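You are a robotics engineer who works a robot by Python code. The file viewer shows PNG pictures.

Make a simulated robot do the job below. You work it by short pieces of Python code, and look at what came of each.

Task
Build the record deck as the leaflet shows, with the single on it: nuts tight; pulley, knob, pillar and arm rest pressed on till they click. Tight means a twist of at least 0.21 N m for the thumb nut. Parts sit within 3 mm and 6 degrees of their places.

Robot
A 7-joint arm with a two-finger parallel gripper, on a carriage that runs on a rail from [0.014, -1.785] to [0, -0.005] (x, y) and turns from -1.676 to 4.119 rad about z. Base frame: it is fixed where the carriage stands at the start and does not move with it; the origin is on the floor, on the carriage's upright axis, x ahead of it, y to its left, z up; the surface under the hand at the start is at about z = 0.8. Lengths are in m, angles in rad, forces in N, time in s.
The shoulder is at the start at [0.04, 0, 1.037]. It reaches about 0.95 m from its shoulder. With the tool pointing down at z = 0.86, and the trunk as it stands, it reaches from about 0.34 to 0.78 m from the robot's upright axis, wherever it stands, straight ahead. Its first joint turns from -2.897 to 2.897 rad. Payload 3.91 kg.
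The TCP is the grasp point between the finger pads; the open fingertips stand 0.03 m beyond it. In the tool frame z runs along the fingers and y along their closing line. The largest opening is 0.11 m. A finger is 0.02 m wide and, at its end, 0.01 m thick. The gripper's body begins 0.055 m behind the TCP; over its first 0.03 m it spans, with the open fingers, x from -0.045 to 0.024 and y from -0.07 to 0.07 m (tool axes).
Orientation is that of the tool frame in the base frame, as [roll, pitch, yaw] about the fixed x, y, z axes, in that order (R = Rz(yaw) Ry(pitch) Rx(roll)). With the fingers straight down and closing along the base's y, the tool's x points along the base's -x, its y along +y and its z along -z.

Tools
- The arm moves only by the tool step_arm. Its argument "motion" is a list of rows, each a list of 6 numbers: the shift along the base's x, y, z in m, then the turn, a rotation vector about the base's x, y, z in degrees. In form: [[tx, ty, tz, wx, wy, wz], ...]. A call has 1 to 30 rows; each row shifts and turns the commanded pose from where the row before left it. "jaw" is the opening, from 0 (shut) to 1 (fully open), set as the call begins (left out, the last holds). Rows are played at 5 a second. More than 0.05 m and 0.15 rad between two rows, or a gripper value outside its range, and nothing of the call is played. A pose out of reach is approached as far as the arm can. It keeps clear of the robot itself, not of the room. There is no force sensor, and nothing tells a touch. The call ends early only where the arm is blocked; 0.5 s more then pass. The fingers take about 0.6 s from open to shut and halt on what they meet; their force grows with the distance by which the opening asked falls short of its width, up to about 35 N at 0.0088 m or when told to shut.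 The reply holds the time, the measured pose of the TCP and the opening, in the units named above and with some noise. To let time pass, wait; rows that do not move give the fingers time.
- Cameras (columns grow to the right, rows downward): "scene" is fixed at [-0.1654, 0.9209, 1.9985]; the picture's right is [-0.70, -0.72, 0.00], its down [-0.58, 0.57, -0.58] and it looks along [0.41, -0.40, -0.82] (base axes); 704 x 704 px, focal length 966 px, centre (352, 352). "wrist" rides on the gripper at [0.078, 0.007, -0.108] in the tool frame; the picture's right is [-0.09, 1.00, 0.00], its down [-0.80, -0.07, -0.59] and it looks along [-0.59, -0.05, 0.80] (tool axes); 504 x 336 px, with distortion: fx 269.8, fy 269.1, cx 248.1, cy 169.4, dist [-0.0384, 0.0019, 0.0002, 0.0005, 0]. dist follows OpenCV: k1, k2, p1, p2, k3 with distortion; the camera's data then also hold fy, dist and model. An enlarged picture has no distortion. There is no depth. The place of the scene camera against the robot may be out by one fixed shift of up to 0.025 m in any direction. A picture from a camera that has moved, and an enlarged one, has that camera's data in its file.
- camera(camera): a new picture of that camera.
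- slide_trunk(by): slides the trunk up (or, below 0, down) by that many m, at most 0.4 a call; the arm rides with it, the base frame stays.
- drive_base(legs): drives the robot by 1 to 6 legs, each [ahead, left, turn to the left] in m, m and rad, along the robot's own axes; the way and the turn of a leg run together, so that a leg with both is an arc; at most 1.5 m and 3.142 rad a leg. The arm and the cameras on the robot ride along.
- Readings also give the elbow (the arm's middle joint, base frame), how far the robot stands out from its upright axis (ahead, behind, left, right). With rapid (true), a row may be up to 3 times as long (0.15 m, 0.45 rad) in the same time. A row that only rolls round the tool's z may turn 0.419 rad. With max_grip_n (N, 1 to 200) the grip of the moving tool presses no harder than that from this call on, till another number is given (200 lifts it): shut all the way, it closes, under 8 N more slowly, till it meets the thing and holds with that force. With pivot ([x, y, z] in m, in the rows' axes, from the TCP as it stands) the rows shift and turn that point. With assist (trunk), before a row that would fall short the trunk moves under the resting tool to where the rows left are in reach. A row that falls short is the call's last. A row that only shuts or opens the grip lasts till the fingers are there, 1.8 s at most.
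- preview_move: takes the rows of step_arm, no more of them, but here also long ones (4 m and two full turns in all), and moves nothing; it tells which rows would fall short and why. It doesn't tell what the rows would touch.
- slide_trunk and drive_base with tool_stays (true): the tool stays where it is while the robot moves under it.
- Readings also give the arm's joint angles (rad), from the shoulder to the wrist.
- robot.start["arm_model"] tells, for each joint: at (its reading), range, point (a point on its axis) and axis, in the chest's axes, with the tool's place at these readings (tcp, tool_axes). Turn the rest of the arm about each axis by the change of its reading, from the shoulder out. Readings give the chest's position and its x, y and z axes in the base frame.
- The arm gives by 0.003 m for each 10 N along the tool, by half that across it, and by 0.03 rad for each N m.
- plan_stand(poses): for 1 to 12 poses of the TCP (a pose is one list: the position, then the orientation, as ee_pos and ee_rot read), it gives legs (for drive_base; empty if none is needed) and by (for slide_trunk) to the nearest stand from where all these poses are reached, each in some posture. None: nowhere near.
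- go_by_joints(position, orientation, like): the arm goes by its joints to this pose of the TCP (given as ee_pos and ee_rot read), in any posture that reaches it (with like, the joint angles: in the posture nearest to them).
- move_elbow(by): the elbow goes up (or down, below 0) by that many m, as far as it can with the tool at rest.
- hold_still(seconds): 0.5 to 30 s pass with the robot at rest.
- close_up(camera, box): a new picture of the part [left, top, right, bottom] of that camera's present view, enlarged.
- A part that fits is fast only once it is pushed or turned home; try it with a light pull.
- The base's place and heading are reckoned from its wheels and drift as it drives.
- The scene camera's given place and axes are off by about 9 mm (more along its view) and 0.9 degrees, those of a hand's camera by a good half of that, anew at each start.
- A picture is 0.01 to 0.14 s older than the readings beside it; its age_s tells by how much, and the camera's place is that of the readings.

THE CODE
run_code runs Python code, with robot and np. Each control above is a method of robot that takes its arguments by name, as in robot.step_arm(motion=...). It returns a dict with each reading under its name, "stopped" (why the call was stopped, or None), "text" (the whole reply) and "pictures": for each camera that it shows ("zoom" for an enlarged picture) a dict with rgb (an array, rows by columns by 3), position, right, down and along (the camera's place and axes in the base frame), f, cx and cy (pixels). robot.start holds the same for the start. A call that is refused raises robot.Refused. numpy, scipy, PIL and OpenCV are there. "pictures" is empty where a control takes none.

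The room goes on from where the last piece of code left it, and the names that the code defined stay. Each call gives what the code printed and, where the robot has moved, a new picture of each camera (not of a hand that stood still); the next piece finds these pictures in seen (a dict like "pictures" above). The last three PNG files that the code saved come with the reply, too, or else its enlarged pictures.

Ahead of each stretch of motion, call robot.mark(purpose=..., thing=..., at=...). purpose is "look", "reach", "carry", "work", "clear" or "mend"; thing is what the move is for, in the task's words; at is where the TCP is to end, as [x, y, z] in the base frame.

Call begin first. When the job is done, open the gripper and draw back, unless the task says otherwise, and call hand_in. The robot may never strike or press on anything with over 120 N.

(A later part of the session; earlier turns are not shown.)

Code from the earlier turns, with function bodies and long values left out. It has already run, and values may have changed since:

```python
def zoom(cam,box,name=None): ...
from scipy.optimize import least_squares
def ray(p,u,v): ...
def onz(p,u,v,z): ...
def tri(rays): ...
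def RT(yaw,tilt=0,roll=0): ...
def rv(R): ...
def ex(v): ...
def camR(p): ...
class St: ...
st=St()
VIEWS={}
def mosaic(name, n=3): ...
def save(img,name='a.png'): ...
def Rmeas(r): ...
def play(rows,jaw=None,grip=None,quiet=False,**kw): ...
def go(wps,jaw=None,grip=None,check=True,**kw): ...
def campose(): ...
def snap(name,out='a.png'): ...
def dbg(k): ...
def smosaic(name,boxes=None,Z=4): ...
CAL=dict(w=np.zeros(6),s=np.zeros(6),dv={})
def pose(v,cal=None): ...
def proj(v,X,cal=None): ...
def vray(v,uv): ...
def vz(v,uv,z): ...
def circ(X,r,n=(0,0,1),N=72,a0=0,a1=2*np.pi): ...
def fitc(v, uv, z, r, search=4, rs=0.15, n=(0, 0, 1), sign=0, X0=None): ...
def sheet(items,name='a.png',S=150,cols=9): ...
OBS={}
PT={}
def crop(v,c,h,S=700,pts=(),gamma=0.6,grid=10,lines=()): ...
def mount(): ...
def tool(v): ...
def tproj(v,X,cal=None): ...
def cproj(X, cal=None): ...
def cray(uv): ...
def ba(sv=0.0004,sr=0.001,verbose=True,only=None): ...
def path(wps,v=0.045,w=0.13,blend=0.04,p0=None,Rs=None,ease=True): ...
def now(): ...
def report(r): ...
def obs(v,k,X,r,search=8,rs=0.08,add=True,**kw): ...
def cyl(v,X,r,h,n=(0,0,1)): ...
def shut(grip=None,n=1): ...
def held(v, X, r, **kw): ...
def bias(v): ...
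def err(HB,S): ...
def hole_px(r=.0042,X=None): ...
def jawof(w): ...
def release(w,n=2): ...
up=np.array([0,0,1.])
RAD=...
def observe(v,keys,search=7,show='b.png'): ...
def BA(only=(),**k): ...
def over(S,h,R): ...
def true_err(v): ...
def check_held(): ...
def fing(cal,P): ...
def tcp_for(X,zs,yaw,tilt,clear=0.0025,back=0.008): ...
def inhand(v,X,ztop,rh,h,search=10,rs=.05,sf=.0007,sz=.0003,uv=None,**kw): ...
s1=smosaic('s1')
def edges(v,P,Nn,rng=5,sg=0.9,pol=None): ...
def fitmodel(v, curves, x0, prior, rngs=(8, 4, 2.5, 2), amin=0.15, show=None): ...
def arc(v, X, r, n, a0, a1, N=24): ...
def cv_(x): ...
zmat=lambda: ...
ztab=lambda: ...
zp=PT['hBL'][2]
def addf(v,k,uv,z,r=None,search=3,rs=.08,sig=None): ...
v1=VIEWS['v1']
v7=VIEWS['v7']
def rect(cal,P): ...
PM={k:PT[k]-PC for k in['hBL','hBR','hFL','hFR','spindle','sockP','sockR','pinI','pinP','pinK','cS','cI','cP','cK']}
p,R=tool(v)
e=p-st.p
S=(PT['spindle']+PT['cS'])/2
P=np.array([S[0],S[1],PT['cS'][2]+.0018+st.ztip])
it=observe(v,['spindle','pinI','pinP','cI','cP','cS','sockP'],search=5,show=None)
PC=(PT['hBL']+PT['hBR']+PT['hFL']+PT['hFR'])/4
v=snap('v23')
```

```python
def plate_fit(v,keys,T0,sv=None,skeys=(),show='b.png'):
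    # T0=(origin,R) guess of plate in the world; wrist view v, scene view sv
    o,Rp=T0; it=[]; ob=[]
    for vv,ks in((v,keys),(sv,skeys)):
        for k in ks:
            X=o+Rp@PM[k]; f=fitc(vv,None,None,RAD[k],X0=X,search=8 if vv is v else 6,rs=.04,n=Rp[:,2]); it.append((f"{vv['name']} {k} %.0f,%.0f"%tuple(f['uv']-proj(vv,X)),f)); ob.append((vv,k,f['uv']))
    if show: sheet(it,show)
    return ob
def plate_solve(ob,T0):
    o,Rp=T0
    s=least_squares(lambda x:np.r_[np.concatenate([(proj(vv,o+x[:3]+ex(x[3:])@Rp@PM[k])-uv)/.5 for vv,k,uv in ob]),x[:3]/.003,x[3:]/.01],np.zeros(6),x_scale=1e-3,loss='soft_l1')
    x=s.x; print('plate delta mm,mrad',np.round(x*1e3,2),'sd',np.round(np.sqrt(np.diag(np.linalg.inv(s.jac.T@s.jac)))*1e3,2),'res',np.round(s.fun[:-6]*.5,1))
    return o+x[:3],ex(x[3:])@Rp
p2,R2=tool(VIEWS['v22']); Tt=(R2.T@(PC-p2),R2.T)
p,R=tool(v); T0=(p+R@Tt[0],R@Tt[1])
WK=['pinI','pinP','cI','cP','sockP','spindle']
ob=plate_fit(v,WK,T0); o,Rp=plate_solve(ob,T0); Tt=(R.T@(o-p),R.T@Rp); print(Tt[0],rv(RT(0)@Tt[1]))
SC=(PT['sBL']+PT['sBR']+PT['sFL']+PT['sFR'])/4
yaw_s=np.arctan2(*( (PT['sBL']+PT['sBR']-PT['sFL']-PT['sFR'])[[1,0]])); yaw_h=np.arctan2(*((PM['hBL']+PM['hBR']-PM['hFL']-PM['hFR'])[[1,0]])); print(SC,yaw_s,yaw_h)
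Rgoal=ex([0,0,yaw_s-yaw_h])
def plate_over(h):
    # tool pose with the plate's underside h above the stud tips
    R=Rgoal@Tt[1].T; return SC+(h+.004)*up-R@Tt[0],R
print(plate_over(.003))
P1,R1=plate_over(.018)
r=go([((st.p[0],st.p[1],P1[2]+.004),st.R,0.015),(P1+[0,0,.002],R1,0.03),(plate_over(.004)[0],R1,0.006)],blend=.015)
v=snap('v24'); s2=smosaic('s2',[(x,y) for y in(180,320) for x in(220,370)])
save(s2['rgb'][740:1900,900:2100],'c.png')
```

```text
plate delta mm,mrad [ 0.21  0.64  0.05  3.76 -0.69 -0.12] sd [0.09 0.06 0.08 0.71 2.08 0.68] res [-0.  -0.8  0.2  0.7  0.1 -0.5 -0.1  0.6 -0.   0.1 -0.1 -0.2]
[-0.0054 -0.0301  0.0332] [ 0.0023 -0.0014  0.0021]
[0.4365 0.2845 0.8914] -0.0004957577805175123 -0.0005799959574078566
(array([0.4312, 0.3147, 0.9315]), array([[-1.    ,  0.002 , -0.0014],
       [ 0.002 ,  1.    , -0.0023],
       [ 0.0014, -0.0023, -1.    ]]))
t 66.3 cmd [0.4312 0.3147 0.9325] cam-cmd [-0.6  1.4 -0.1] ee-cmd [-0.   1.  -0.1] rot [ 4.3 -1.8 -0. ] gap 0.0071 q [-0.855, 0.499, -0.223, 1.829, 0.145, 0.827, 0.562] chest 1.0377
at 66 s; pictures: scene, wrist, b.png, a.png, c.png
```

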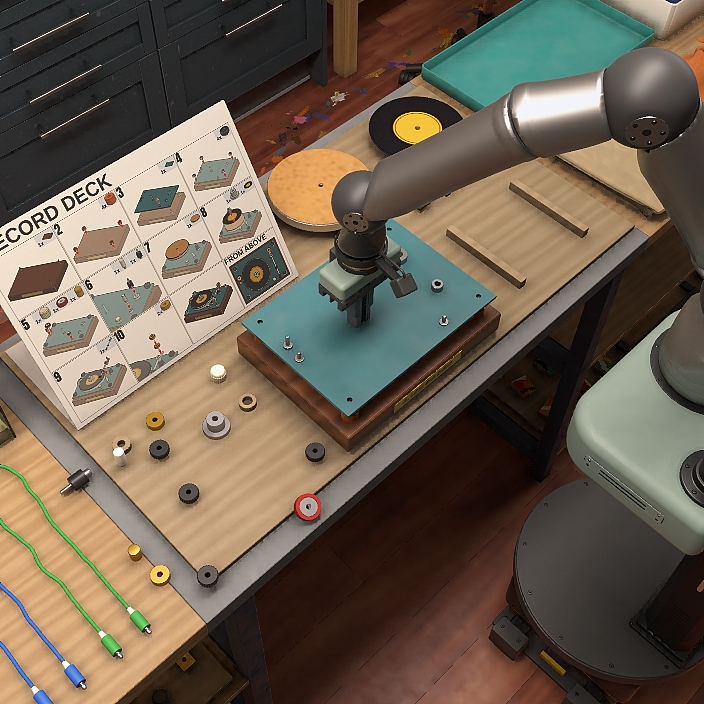

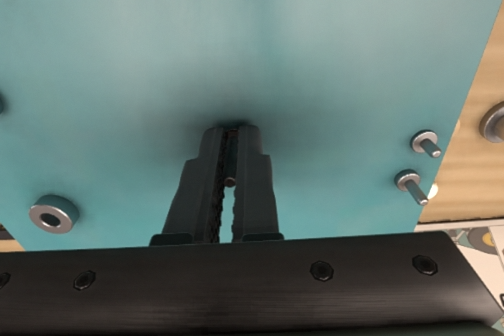

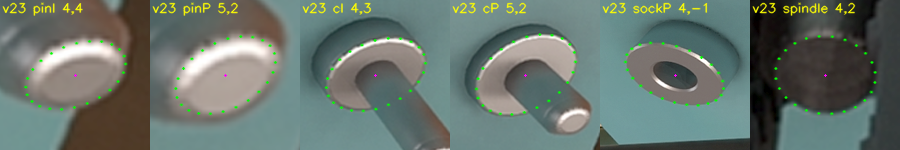

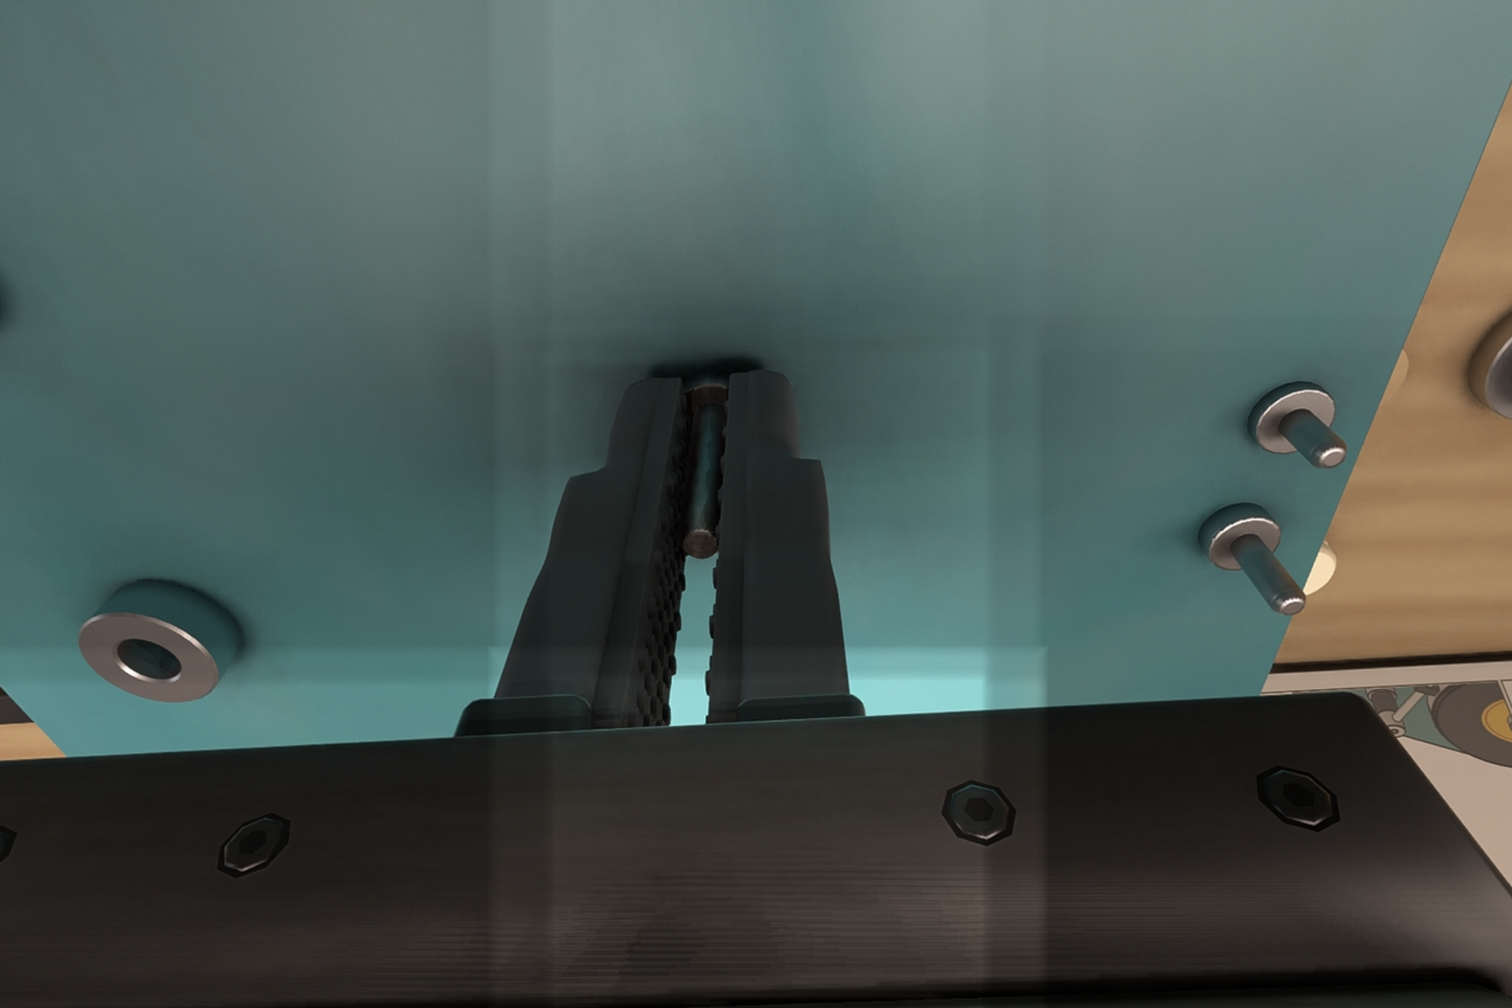

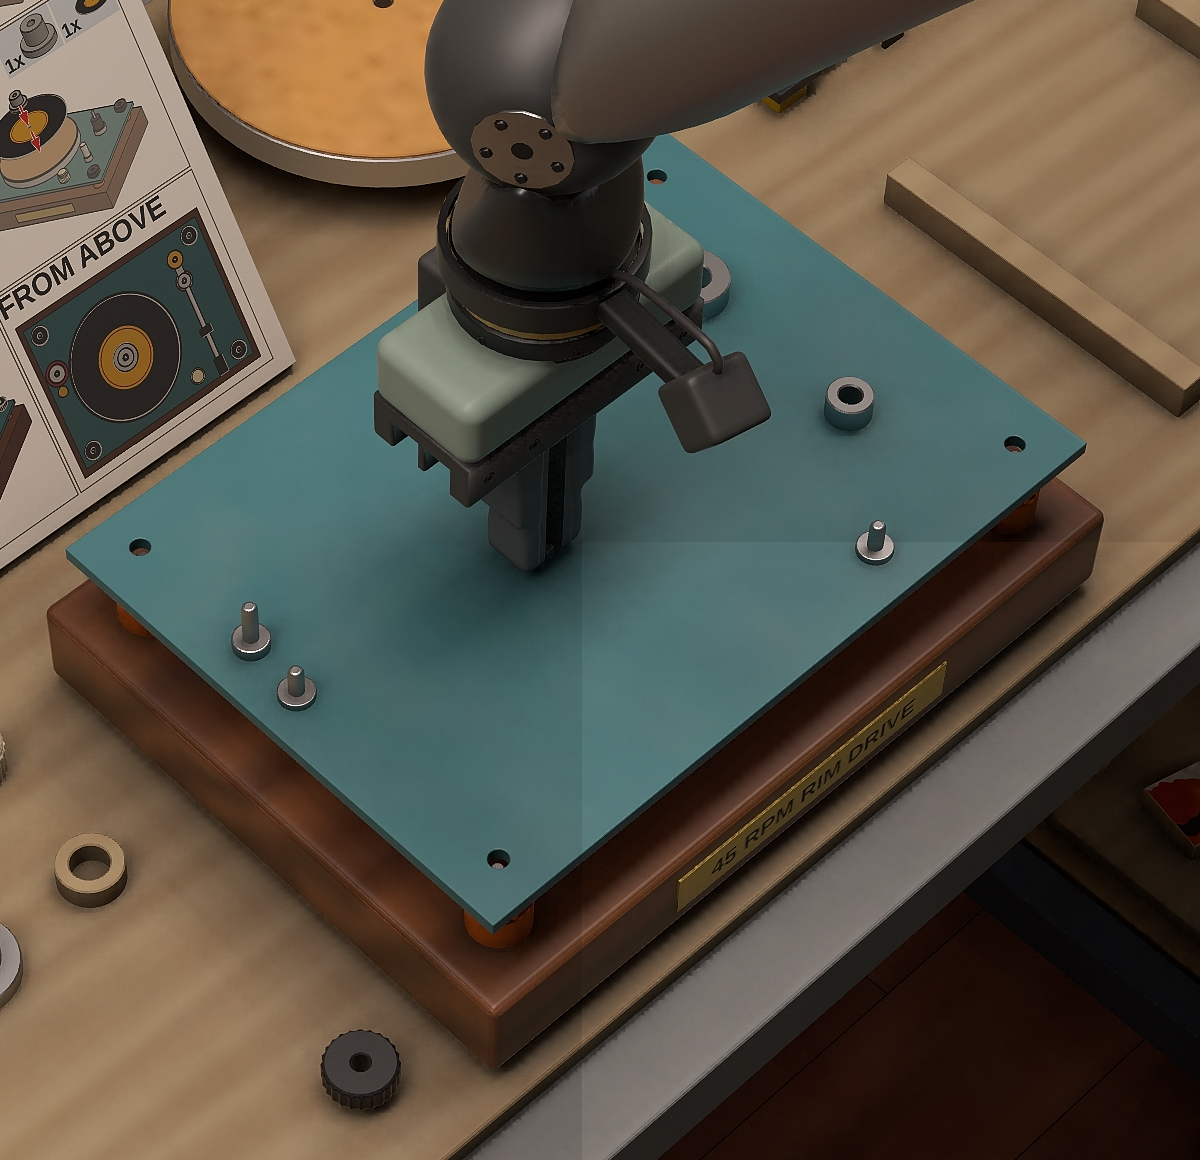

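```python
def plate_solve2(ob,T0,v):
    o,Rp=T0
    def res(x):
        cal=dict(w=CAL['w'],s=CAL['s'],dv={v['name']:x[6:]})
        return np.r_[np.concatenate([(proj(vv,o+x[:3]+ex(x[3:6])@Rp@PM[k],cal)-uv)/.5 for vv,k,uv in ob]),x[:3]/.003,x[3:6]/.01,x[6:9]/.0005,x[9:]/.001]
    s=least_squares(res,np.zeros(12),x_scale=1e-3,loss='soft_l1'); x=s.x
    print('delta',np.round(x*1e3,2),'sd',np.round(np.sqrt(np.diag(np.linalg.inv(s.jac.T@s.jac)))[:6]*1e3,2),'res',np.round(s.fun[:-12]*.5,1))
    CAL['dv'][v['name']]=x[6:]
    return o+x[:3],ex(x[3:6])@Rp
p,R=tool(v); T0=(p+R@Tt[0],R@Tt[1])
ob=plate_fit(v,WK,T0,s2,['hBL','hBR','hFL','hFR','cI','cP','cK']); o,Rp=plate_solve2(ob,T0,v)
def holes(o,Rp):
    for k in('BL','BR','FL','FR'): print(k,np.round((o+Rp@(PM['h'+k]-.004*up)-PT['s'+k])*1e3,2))
holes(o,Rp); print(rv(Rgoal@Rp.T)*1e3)
```

```text
delta [-0.07  0.06  0.06 -0.67  0.98  5.44 -0.22  0.09  0.09 -0.49  0.08 -0.05] sd [0.2  0.21 0.35 0.88 1.3  0.6 ] res [ 0.2  0.1  0.3  0.2 -0.3 -1.  -0.2  0.1 -0.1  0.1  0.1 -0.1  0.   0.  -0.2  0.1 -0.  -0.2 -0.1 -0.   0.3 -0.2  0.   0.  -0.1  0.3]
BL [-1.31  2.14  4.38]
BR [0.13 2.14 3.42]
FL [-1.26  1.14  4.28]
FR [0.16 1.15 3.3 ]
[-3.6689  0.839  -5.4139]
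at 66 s; pictures: b.png
```

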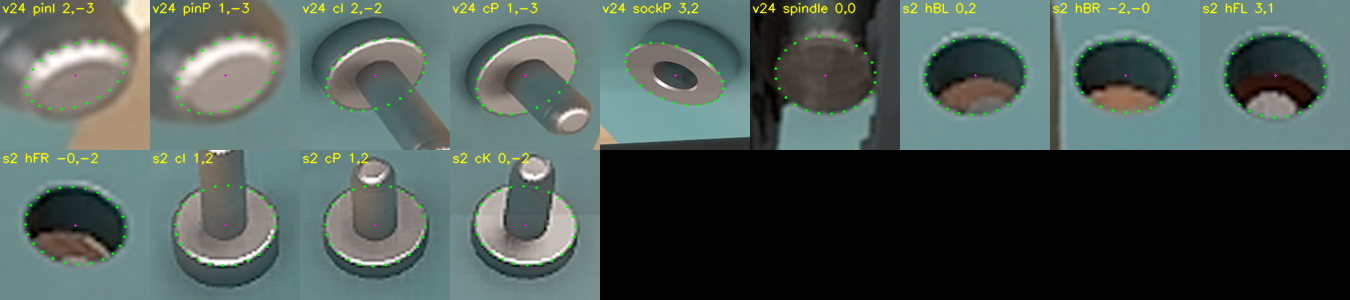

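```python
def plate_corr(o,Rp,h,g=1.0):
    dR=ex(g*rv(Rgoal@Rp.T)); goal=SC+(h+.004)*up; d=goal-o; d[:2]*=g
    return o+d+dR@(st.p-o),dR@st.R
def plate_meas(n,o,Rp,v0,sk=('hBL','hBR','hFL','hFR','cI','cP','cK')):
    p0,R0_=tool(v0); Tt=(R0_.T@(o-p0),R0_.T@Rp)
    v=snap('v%d'%n,None); s=smosaic('s%d'%n,[(x,y) for y in(180,320) for x in(220,370)])
    p,R=tool(v); T0=(p+R@Tt[0],R@Tt[1])
    ob=plate_fit(v,WK,T0,s,sk); o,Rp=plate_solve2(ob,T0,v); holes(o,Rp); print(rv(Rgoal@Rp.T)*1e3)
    return v,s,o,Rp
r=go([plate_corr(o,Rp,0.001)],v=0.002)
v,s,o,Rp=plate_meas(25,o,Rp,v)
```

```text
t 67.4 cmd [0.432  0.3132 0.9296] cam-cmd [-0.6  1.2 -1.1] ee-cmd [-1.5 -0.2  0.4] rot [ 2.9 -2.1  5.2] gap 0.0072 q [-0.853, 0.503, -0.225, 1.833, 0.143, 0.824, 0.562] chest 1.0377
delta [-0.36 -0.51  0.91 -0.53  0.8  -4.41 -0.21 -0.36  0.87 -0.57 -0.11 -0.67] sd [0.28 0.29 0.51 0.95 1.34 0.65] res [ 0.3  0.1  0.3  0.2 -0.4 -0.9 -0.3  0.2 -0.1  0.   0.  -0.1  0.1  0.1 -0.2  0.1 -0.  -0.1 -0.2 -0.1  0.3 -0.2  0.1  0.  -0.2  0.3]
BL [-0.13 -0.66  0.63]
BR [ 0.1  -0.67  1.01]
FL [-0.08 -0.82  0.77]
FR [ 0.13 -0.82  1.14]
[ 1.4289 -0.5041 -0.8352]
at 67 s; pictures: scene, wrist, b.png
```

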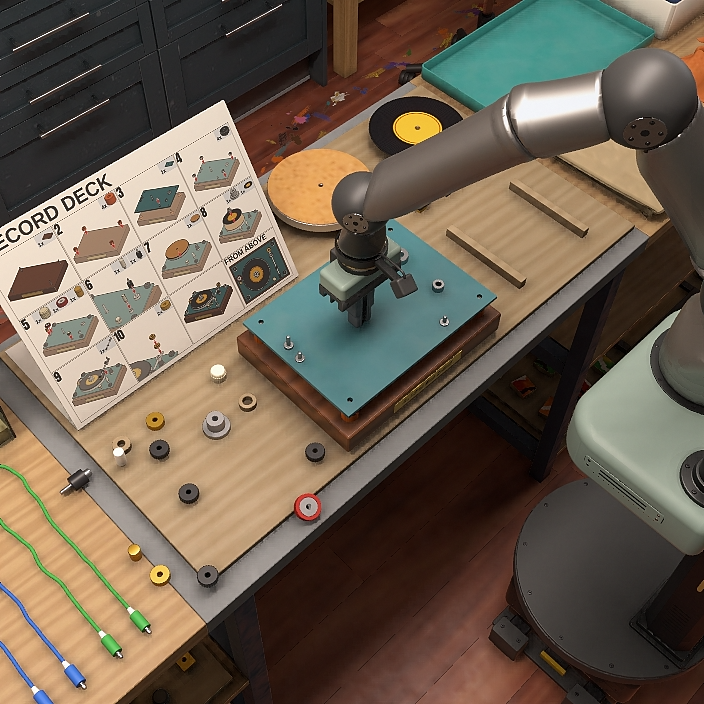

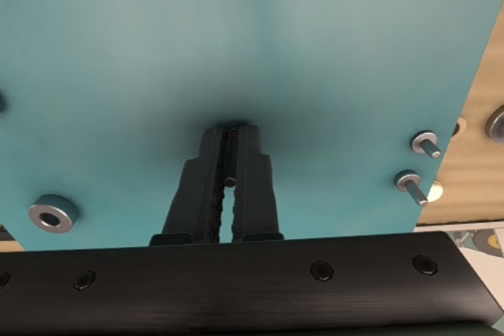

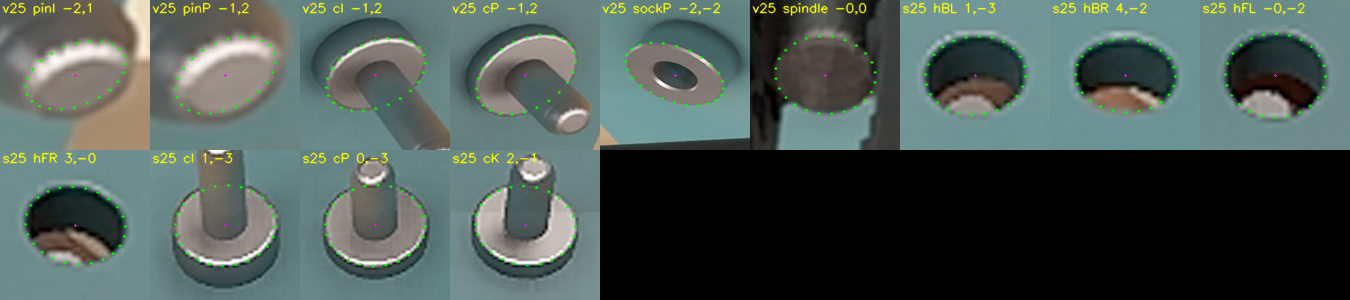

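```python
r=go([(st.p+[0,0.0005,-0.007],st.R)],v=0.002)
v,s,o,Rp=plate_meas(26,o,Rp,v,sk=('cI','cP','cK'))
save(np.hstack([crop(s,proj(s,PT['s'+k]),35,S=300,grid=0,gamma=.7) for k in('BL','BR','FL','FR')]),'a.png')
```

```text
t 68.7 cmd [0.432  0.3137 0.9226] cam-cmd [0.6 0.2 1.5] ee-cmd [-0.8 -0.2  1.1] rot [ 1.6 -1.1  5.7] gap 0.0071 q [-0.852, 0.515, -0.222, 1.834, 0.145, 0.812, 0.559] chest 1.0377
delta [-1.43  0.39 -0.48  0.85  0.43 -1.25 -1.32  0.44 -0.45  0.13  0.35  0.01] sd [0.34 0.32 0.59 1.12 2.02 0.98] res [-1.  -3.   0.5  0.2  0.3  0.2 -0.1  0.1 -0.   0.1 -0.  -0.1  0.2 -0.2  0.   0.1 -0.2 -0.1]
BL [-0.16 -0.33 -5.32]
BR [ 0.08 -0.34 -4.94]
FL [-0.1  -0.49 -4.9 ]
FR [ 0.11 -0.49 -4.54]
[ 1.4    -1.9808 -0.8426]
at 69 s; pictures: scene, wrist, b.png, a.png
```

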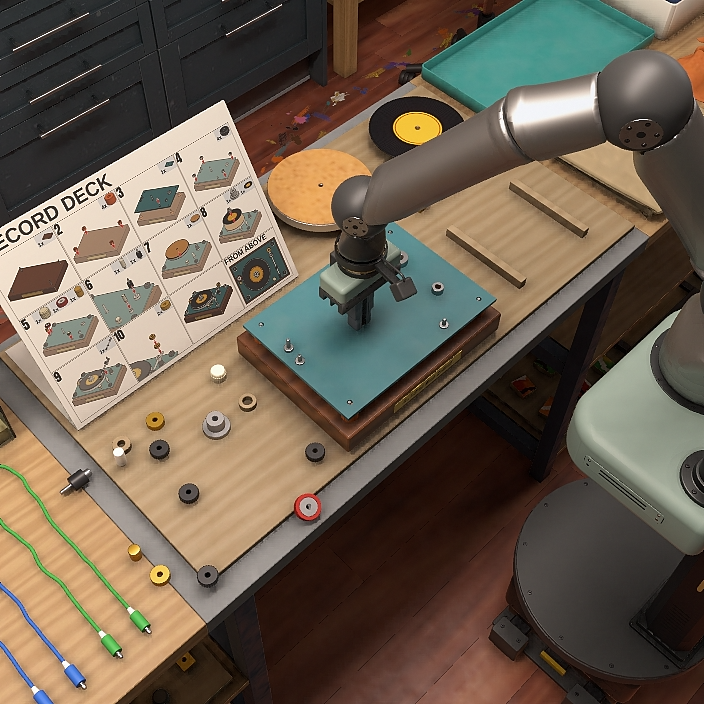

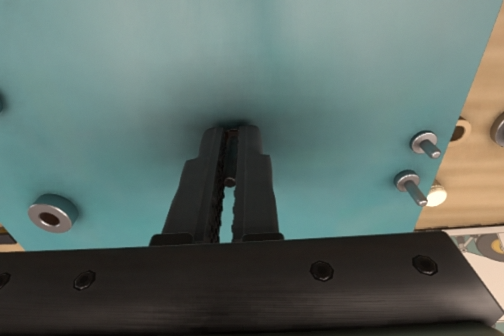

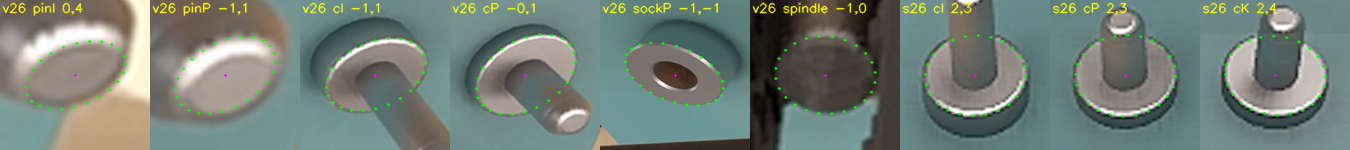

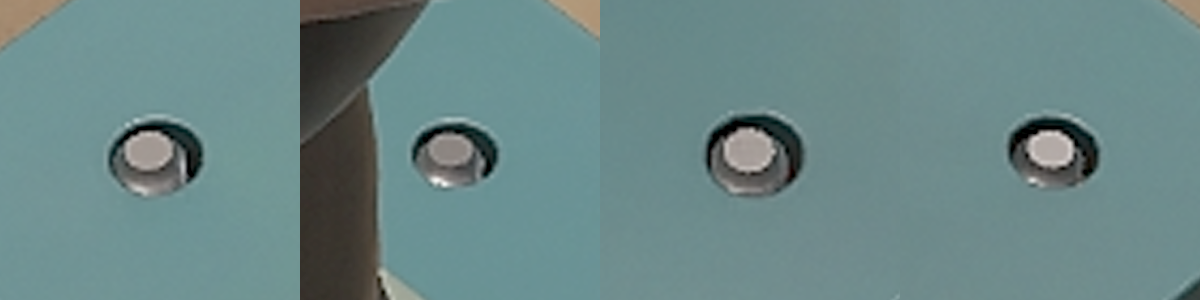

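```python
r=go([(st.p+[0,0.0002,-0.012],st.R)],v=0.003)
v,s,o,Rp=plate_meas(27,o,Rp,v,sk=('cI','cP','cK'))
T=[]
for vn,k in[('v5','n4'),('v16','n4'),('v20','n2'),('v19','n2'),('v10','n3'),('v15','n1')]:
    vv=VIEWS[vn]; X=PT[k]; c=proj(vv,X-[0,0,.008]); h=np.linalg.norm(proj(vv,X+pose(vv)[1][:,0]*.024)-proj(vv,X))
    T.append(crop(vv,c,h,S=460,gamma=.5,grid=0,lines=[proj(vv,circ(X+[0,0,.0003],.0135)),proj(vv,circ([X[0],X[1],zmat()],.007))]))
save(np.vstack([np.hstack(T[:3]),np.hstack(T[3:])]),'a.png'); print(PT['n1'],PT['n2'],PT['n3'],PT['n4'],zmat())
```

```text
t 70.0 cmd [0.432  0.3139 0.9106] cam-cmd [-0.8  0.3  3.8] ee-cmd [-1.2  0.3  4. ] rot [ 2.4 -1.8 -1.2] gap 0.0072 q [-0.85, 0.529, -0.218, 1.84, 0.15, 0.792, 0.564] chest 1.0379
delta [ 0.07  0.32 -0.09  1.27 -0.15  6.5  -0.14  0.23  0.01  0.24  0.01 -0.57] sd [0.26 0.23 0.41 1.14 2.06 1.1 ] res [ 0.3  0.2  0.2  0.3 -0.3 -0.8 -0.2  0.2 -0.  -0.   0.  -0.2  0.3 -0.1  0.2  0.2 -0.6 -0.2]
BL [ -0.22  -0.26 -14.22]
BR [ -0.11  -0.26 -14.38]
FL [ -0.17  -0.33 -14.03]
FR [ -0.07  -0.33 -14.2 ]
[-0.5994 -0.7747 -0.3862]
[0.3488 0.4776 0.828 ] [0.5007 0.6317 0.828 ] [0.4188 0.6447 0.8278] [0.3088 0.7007 0.8284] 0.8134383182201683
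at 70 s; pictures: scene, wrist, b.png, a.png
```

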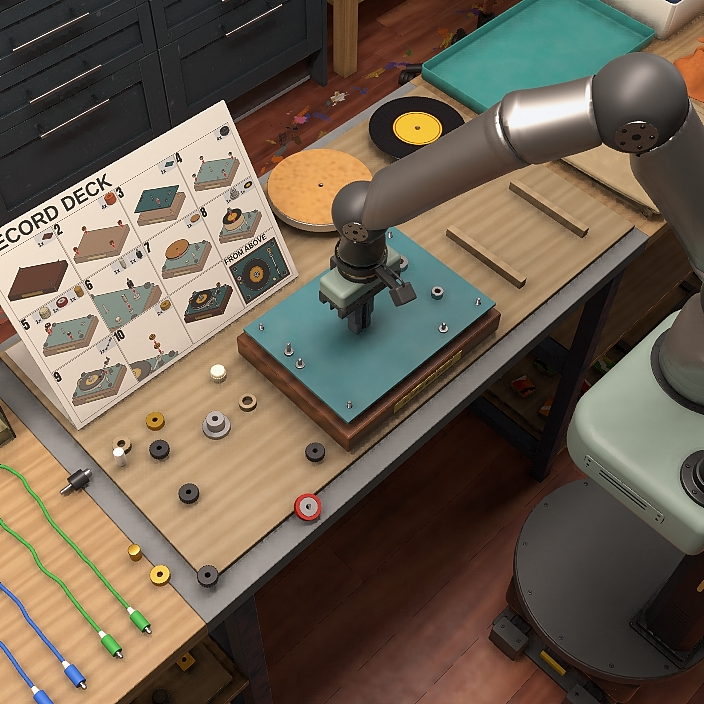

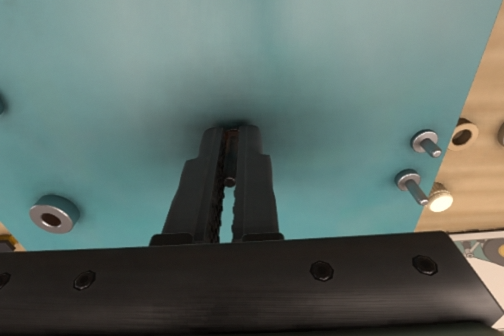

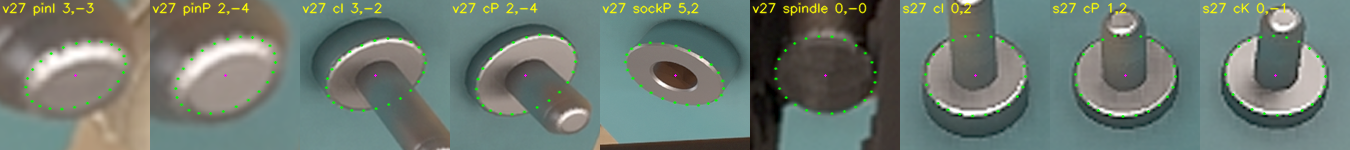

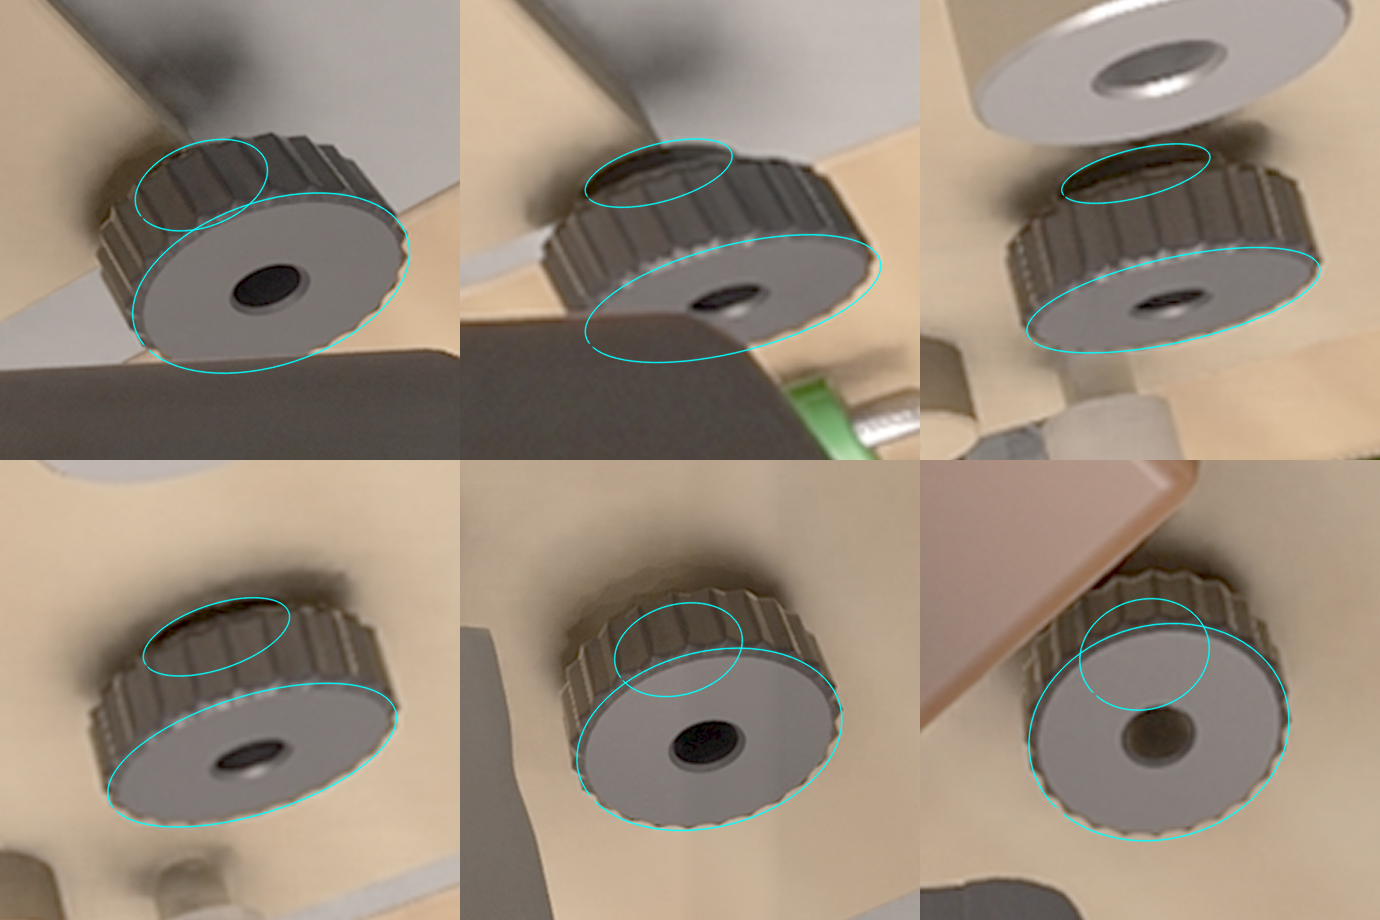

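```python
T=[]
for vn,k in[('v8','hFL'),('v12','hBL')]:
    vv=VIEWS[vn]; X=PT[k]
    T.append(crop(vv,proj(vv,X),35,S=460,gamma=.5,grid=0,lines=[proj(vv,circ(X-d*up,.0039)) for d in(0,.004,.006)]))
vv=VIEWS['v21']; X=PT['sBR']-.0165*up
f=fitc(vv,None,None,.012,X0=X,search=10,rs=.03); print('spacer top below tip',PT['sBR'][2]-tri([vray(vv,f['uv']),(PT['sBR'],up)])[0][2])
T.append(crop(vv,proj(vv,X),80,S=460,gamma=.6,grid=0,lines=cyl(vv,X,.012,.015)))
z=smosaic('sz',[(270,320)])
X=PT['sFL']-.0165*up
T2=crop(z,proj(z,X),90,S=690,gamma=.6,grid=0,lines=cyl(z,X,.012,.015))
T3=crop(z,proj(z,X),90,S=690,gamma=.6,grid=0)
save(np.vstack([np.hstack(T),np.hstack([T2,T3])]),'a.png')
```

```text
spacer top below tip 0.017285005183720115
at 70 s; pictures: a.png
```

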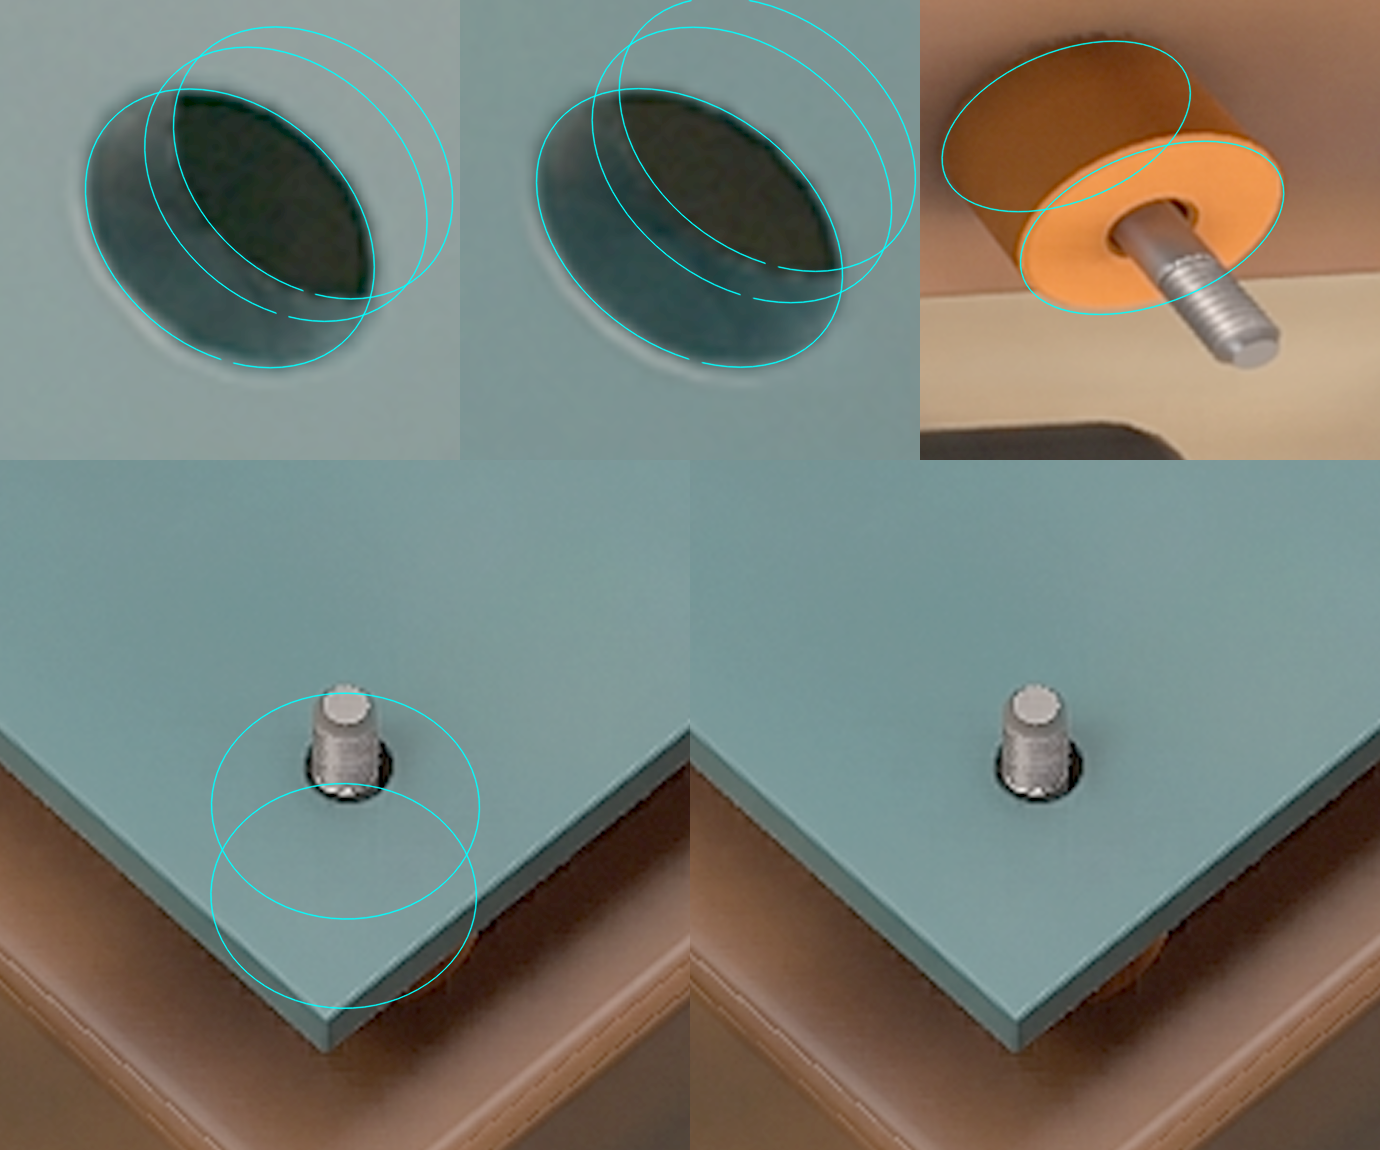

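```python
PO,PR=o.copy(),Rp.copy()
# plate features at their old places are no longer there: new names start with 'D'
for k in PM: PT['D'+k]=PO+ex([0,0,rv(PR)[2]])@PM[k]; RAD['D'+k]=RAD[k]
robot.mark(purpose='clear',thing='deck plate',at=list(st.p+[0,0,.06]))
release(0.04)
P,Rg=tcp_for(PT['n1'],zmat(),88,0,clear=.004)
robot.mark(purpose='reach',thing='thumb nut',at=list(P))
r=go([(st.p+0.058*up,st.R,0.03),((P[0],P[1],0.96),Rg),(P+0.04*up,Rg,0.03)],w=.14)
v=snap('v28')
```

```text
t 74.7 cmd [0.3488 0.4776 0.8848] cam-cmd [-0.7 -0.5  0.1] ee-cmd [-0.4 -1.4  0.2] rot [2.3 1.5 1.8] gap 0.0398 q [-0.902, 0.709, 0.136, 1.599, -0.117, 0.841, -0.454] chest 1.0378
at 75 s; pictures: scene, wrist, a.png
```

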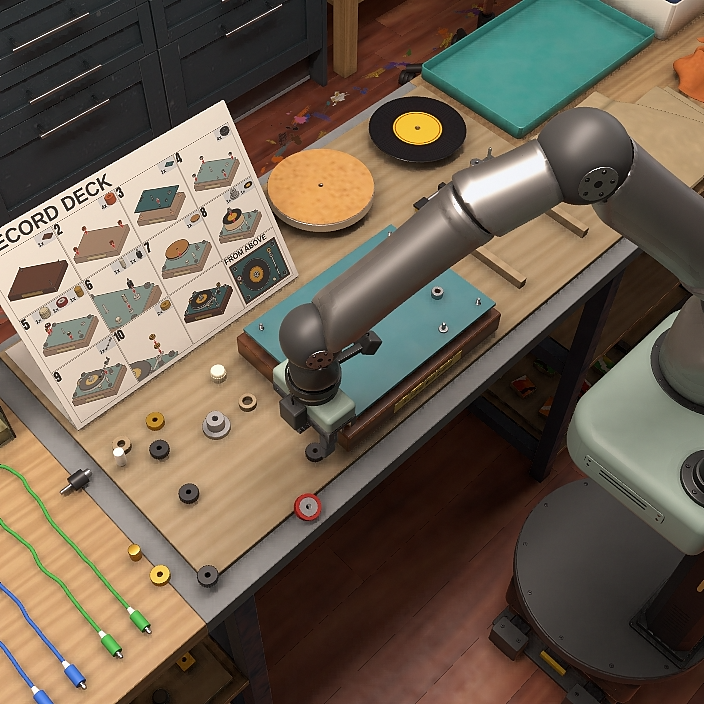

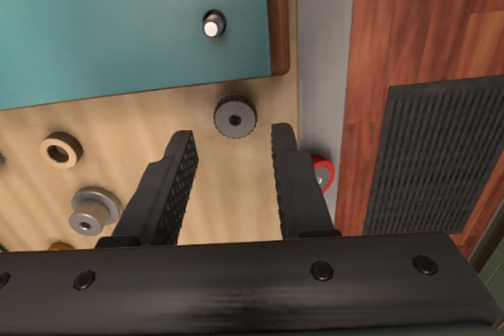

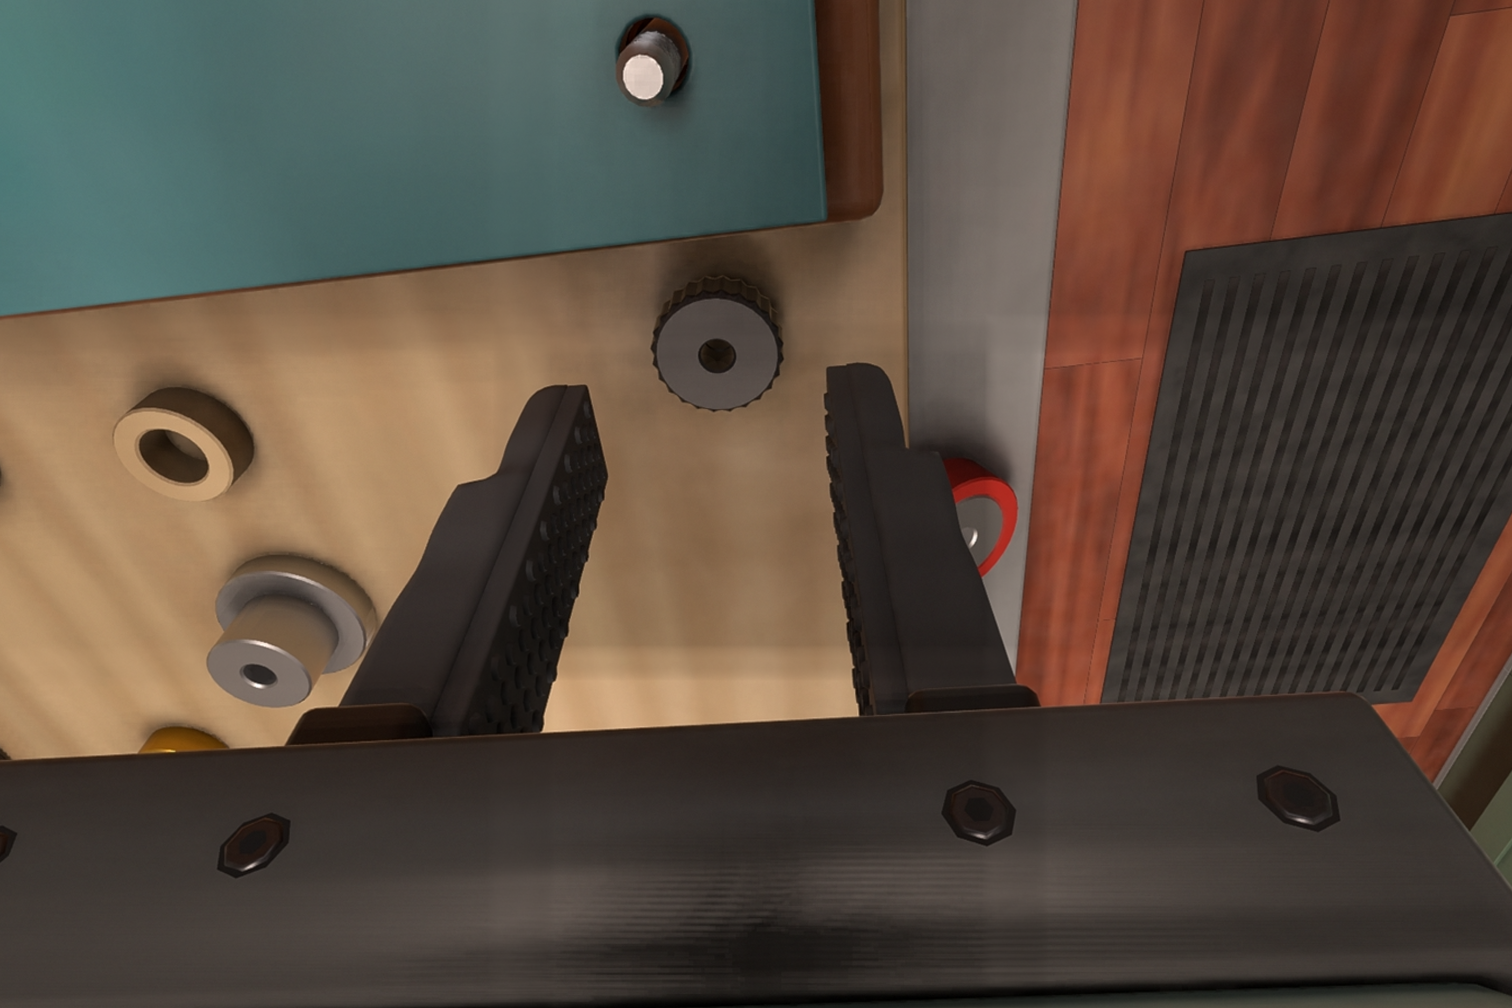

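```python
it=observe(v,['sFL','ringP','clamp'],search=10,show=None); OBS[('v28','clamp')]['sig']=1.5
RAD['n1']=.0039; it+=observe(v,['n1'],show=None); OBS[('v28','n1')]['sig']=1.0
BA(['n1','sFL']); p,R=tool(v); e=p-st.p; print(e*1e3)
P,Rg=tcp_for(PT['n1'],zmat(),88,0,clear=.004)
r=go([(P-0.5*e,Rg)],v=0.015)
r=shut(16)
v=snap('v29')
it+=observe(v,['sFL','ringP'],search=10,show=None); BA(['n1'])
it.append(inhand(v,PT['n1'],zmat()+.015,.0125,.015,rs=.05)); sheet(it,'b.png')
```

```text
cost 37.42924600605279 n 231
w [ 8.0981 -3.1448 11.4775  5.1199  0.6162 -5.565 ] sd [0.2119 0.6157 0.6784 1.1045 0.8866 0.7768]
s [ -1.8834   4.5086   3.3263  13.268    7.2848 -12.6093]
v2 bad [('sBL', 2.4)]
n1 [0.3486 0.4777 0.8282] sd [0.3 0.4 1. ] r [3.83 3.93 3.84 3.23 3.91]
sFL [0.3446 0.4165 0.8913] sd [0.3 0.3 0.9] r [2.03 1.96 1.98 1.98 2.01]
[-0.6796 -0.6411 -0.2062]
t 75.9 cmd [0.349  0.478  0.8449] cam-cmd [-2.1 -0.7  1.1] ee-cmd [-2.6 -0.6  1.1] rot [1.5 1.1 1.6] gap 0.0398 q [-0.908, 0.771, 0.131, 1.607, -0.129, 0.77, -0.443] chest 1.0378
t 77.1 cmd [0.349  0.478  0.8449] cam-cmd [-2.  -0.7  1.1] ee-cmd [-2.6 -0.6  1.1] rot [1.5 1.  1.7] gap 0.027 q [-0.908, 0.771, 0.131, 1.607, -0.129, 0.77, -0.443] chest 1.0378
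cost 37.85564112269631 n 235
w [ 8.0681 -3.1177 11.4106  5.1287  0.6767 -5.5858] sd [0.2067 0.5953 0.666  1.0859 0.8674 0.7695]
s [ -1.7171   4.4163   3.2636  13.2347   7.2082 -12.6222]
v2 bad [('sBL', 2.4)]
n1 [0.3486 0.4776 0.8282] sd [0.3 0.4 1. ] r [3.83 3.93 3.84 3.23 3.91]
held [708.8759 452.8144] r 12.56 moved mm [-1.1 -0.1  0.2] H [ 0.0001 -0.0001  0.0177] n [-0.0015  0.001  -1.    ]
at 77 s; pictures: scene, wrist, a.png, b.png
```

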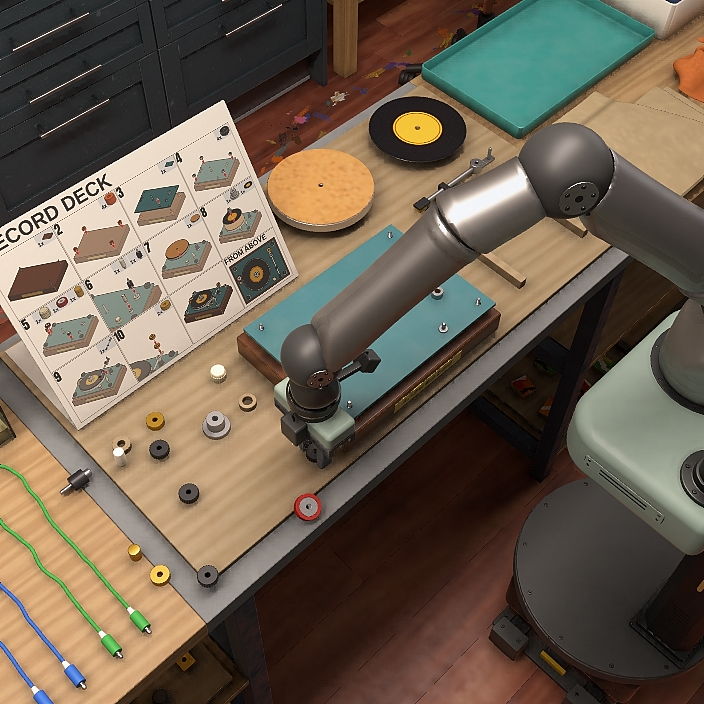

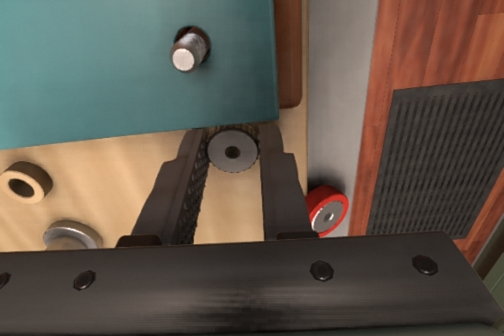

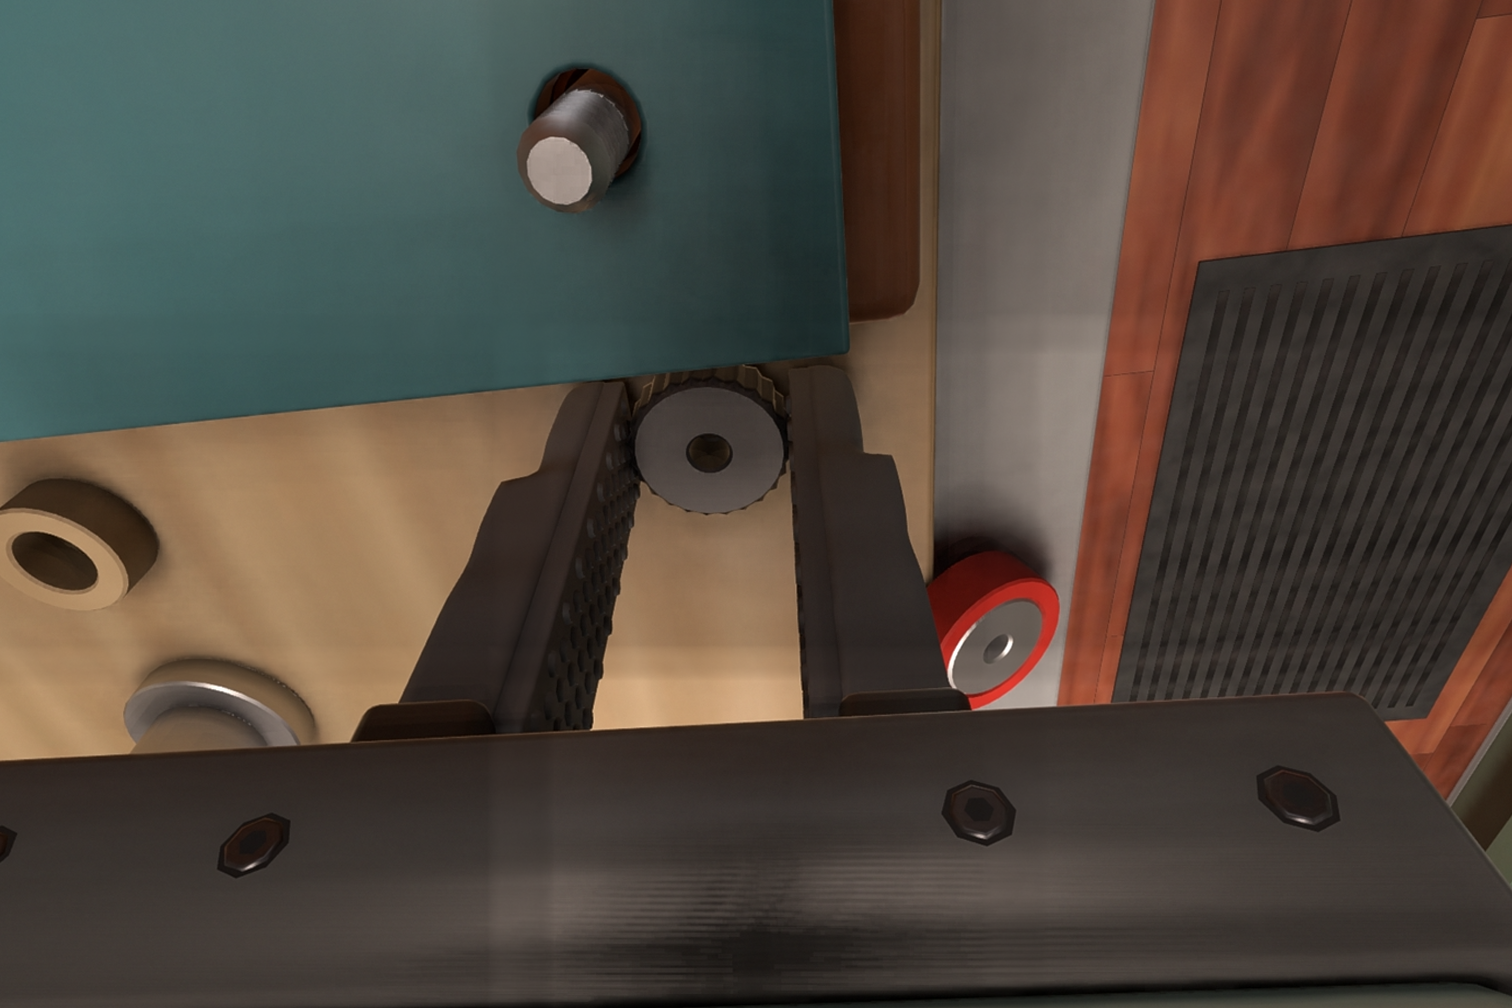

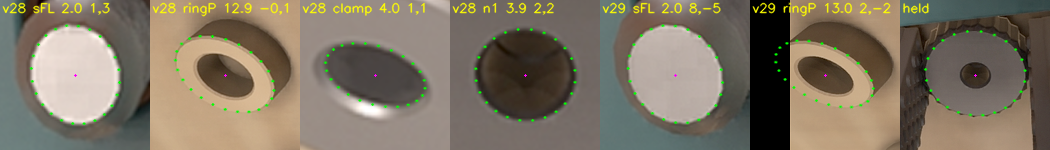

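```python
S=PT['sFR']; Rt=RT(183)
robot.mark(purpose='carry',thing='thumb nut',at=list(over(S,-.005,Rt)))
r=go([(st.p+0.10*up,RT(100),0.03),((0.345,0.40,0.965),RT(122)),(over(S,.04,Rt)+[0,.01,0],Rt),(over(S,.022,Rt),Rt,0.02)],w=.14)
print(r['text'])
v=snap('v30')
```

```text
t 81.0 cmd [0.3443 0.1525 0.9461] cam-cmd [-1.5 -1.4  0.4] ee-cmd [-2.9 -0.4  2.7] rot [-2.2  4.1 -1.4] gap 0.027 q [-0.087, 0.133, 0.398, 2.34, -0.08, 0.684, -2.648] chest 1.0376
time_s: 81.0
ee_pos: [0.3414, 0.1521, 0.9488]
ee_rot: [3.139, 0.002, 0.051]
finger_gap: 0.027
joint angles: [-0.087, 0.133, 0.398, 2.34, -0.08, 0.684, -2.648]
elbow: [0.124, 0.0207, 1.4079]
joints allow a turn about the tool's z of: [5.76, -0.349]
trunk travel left (down, up): [-0.482, 0.108]
robot x, y, heading: [0.0023, 0.0002, 0.0]
stands out: [0.446, 0.209, 0.255, 1.995]
chest position: [-0.0012, -0.0002, 1.0376]
chest axes: [[1.0, 0.0, 0.0], [0.0, 1.0, 0.0], [0.0, 0.0, 1.0]]
at 81 s; pictures: scene, wrist, a.png
```

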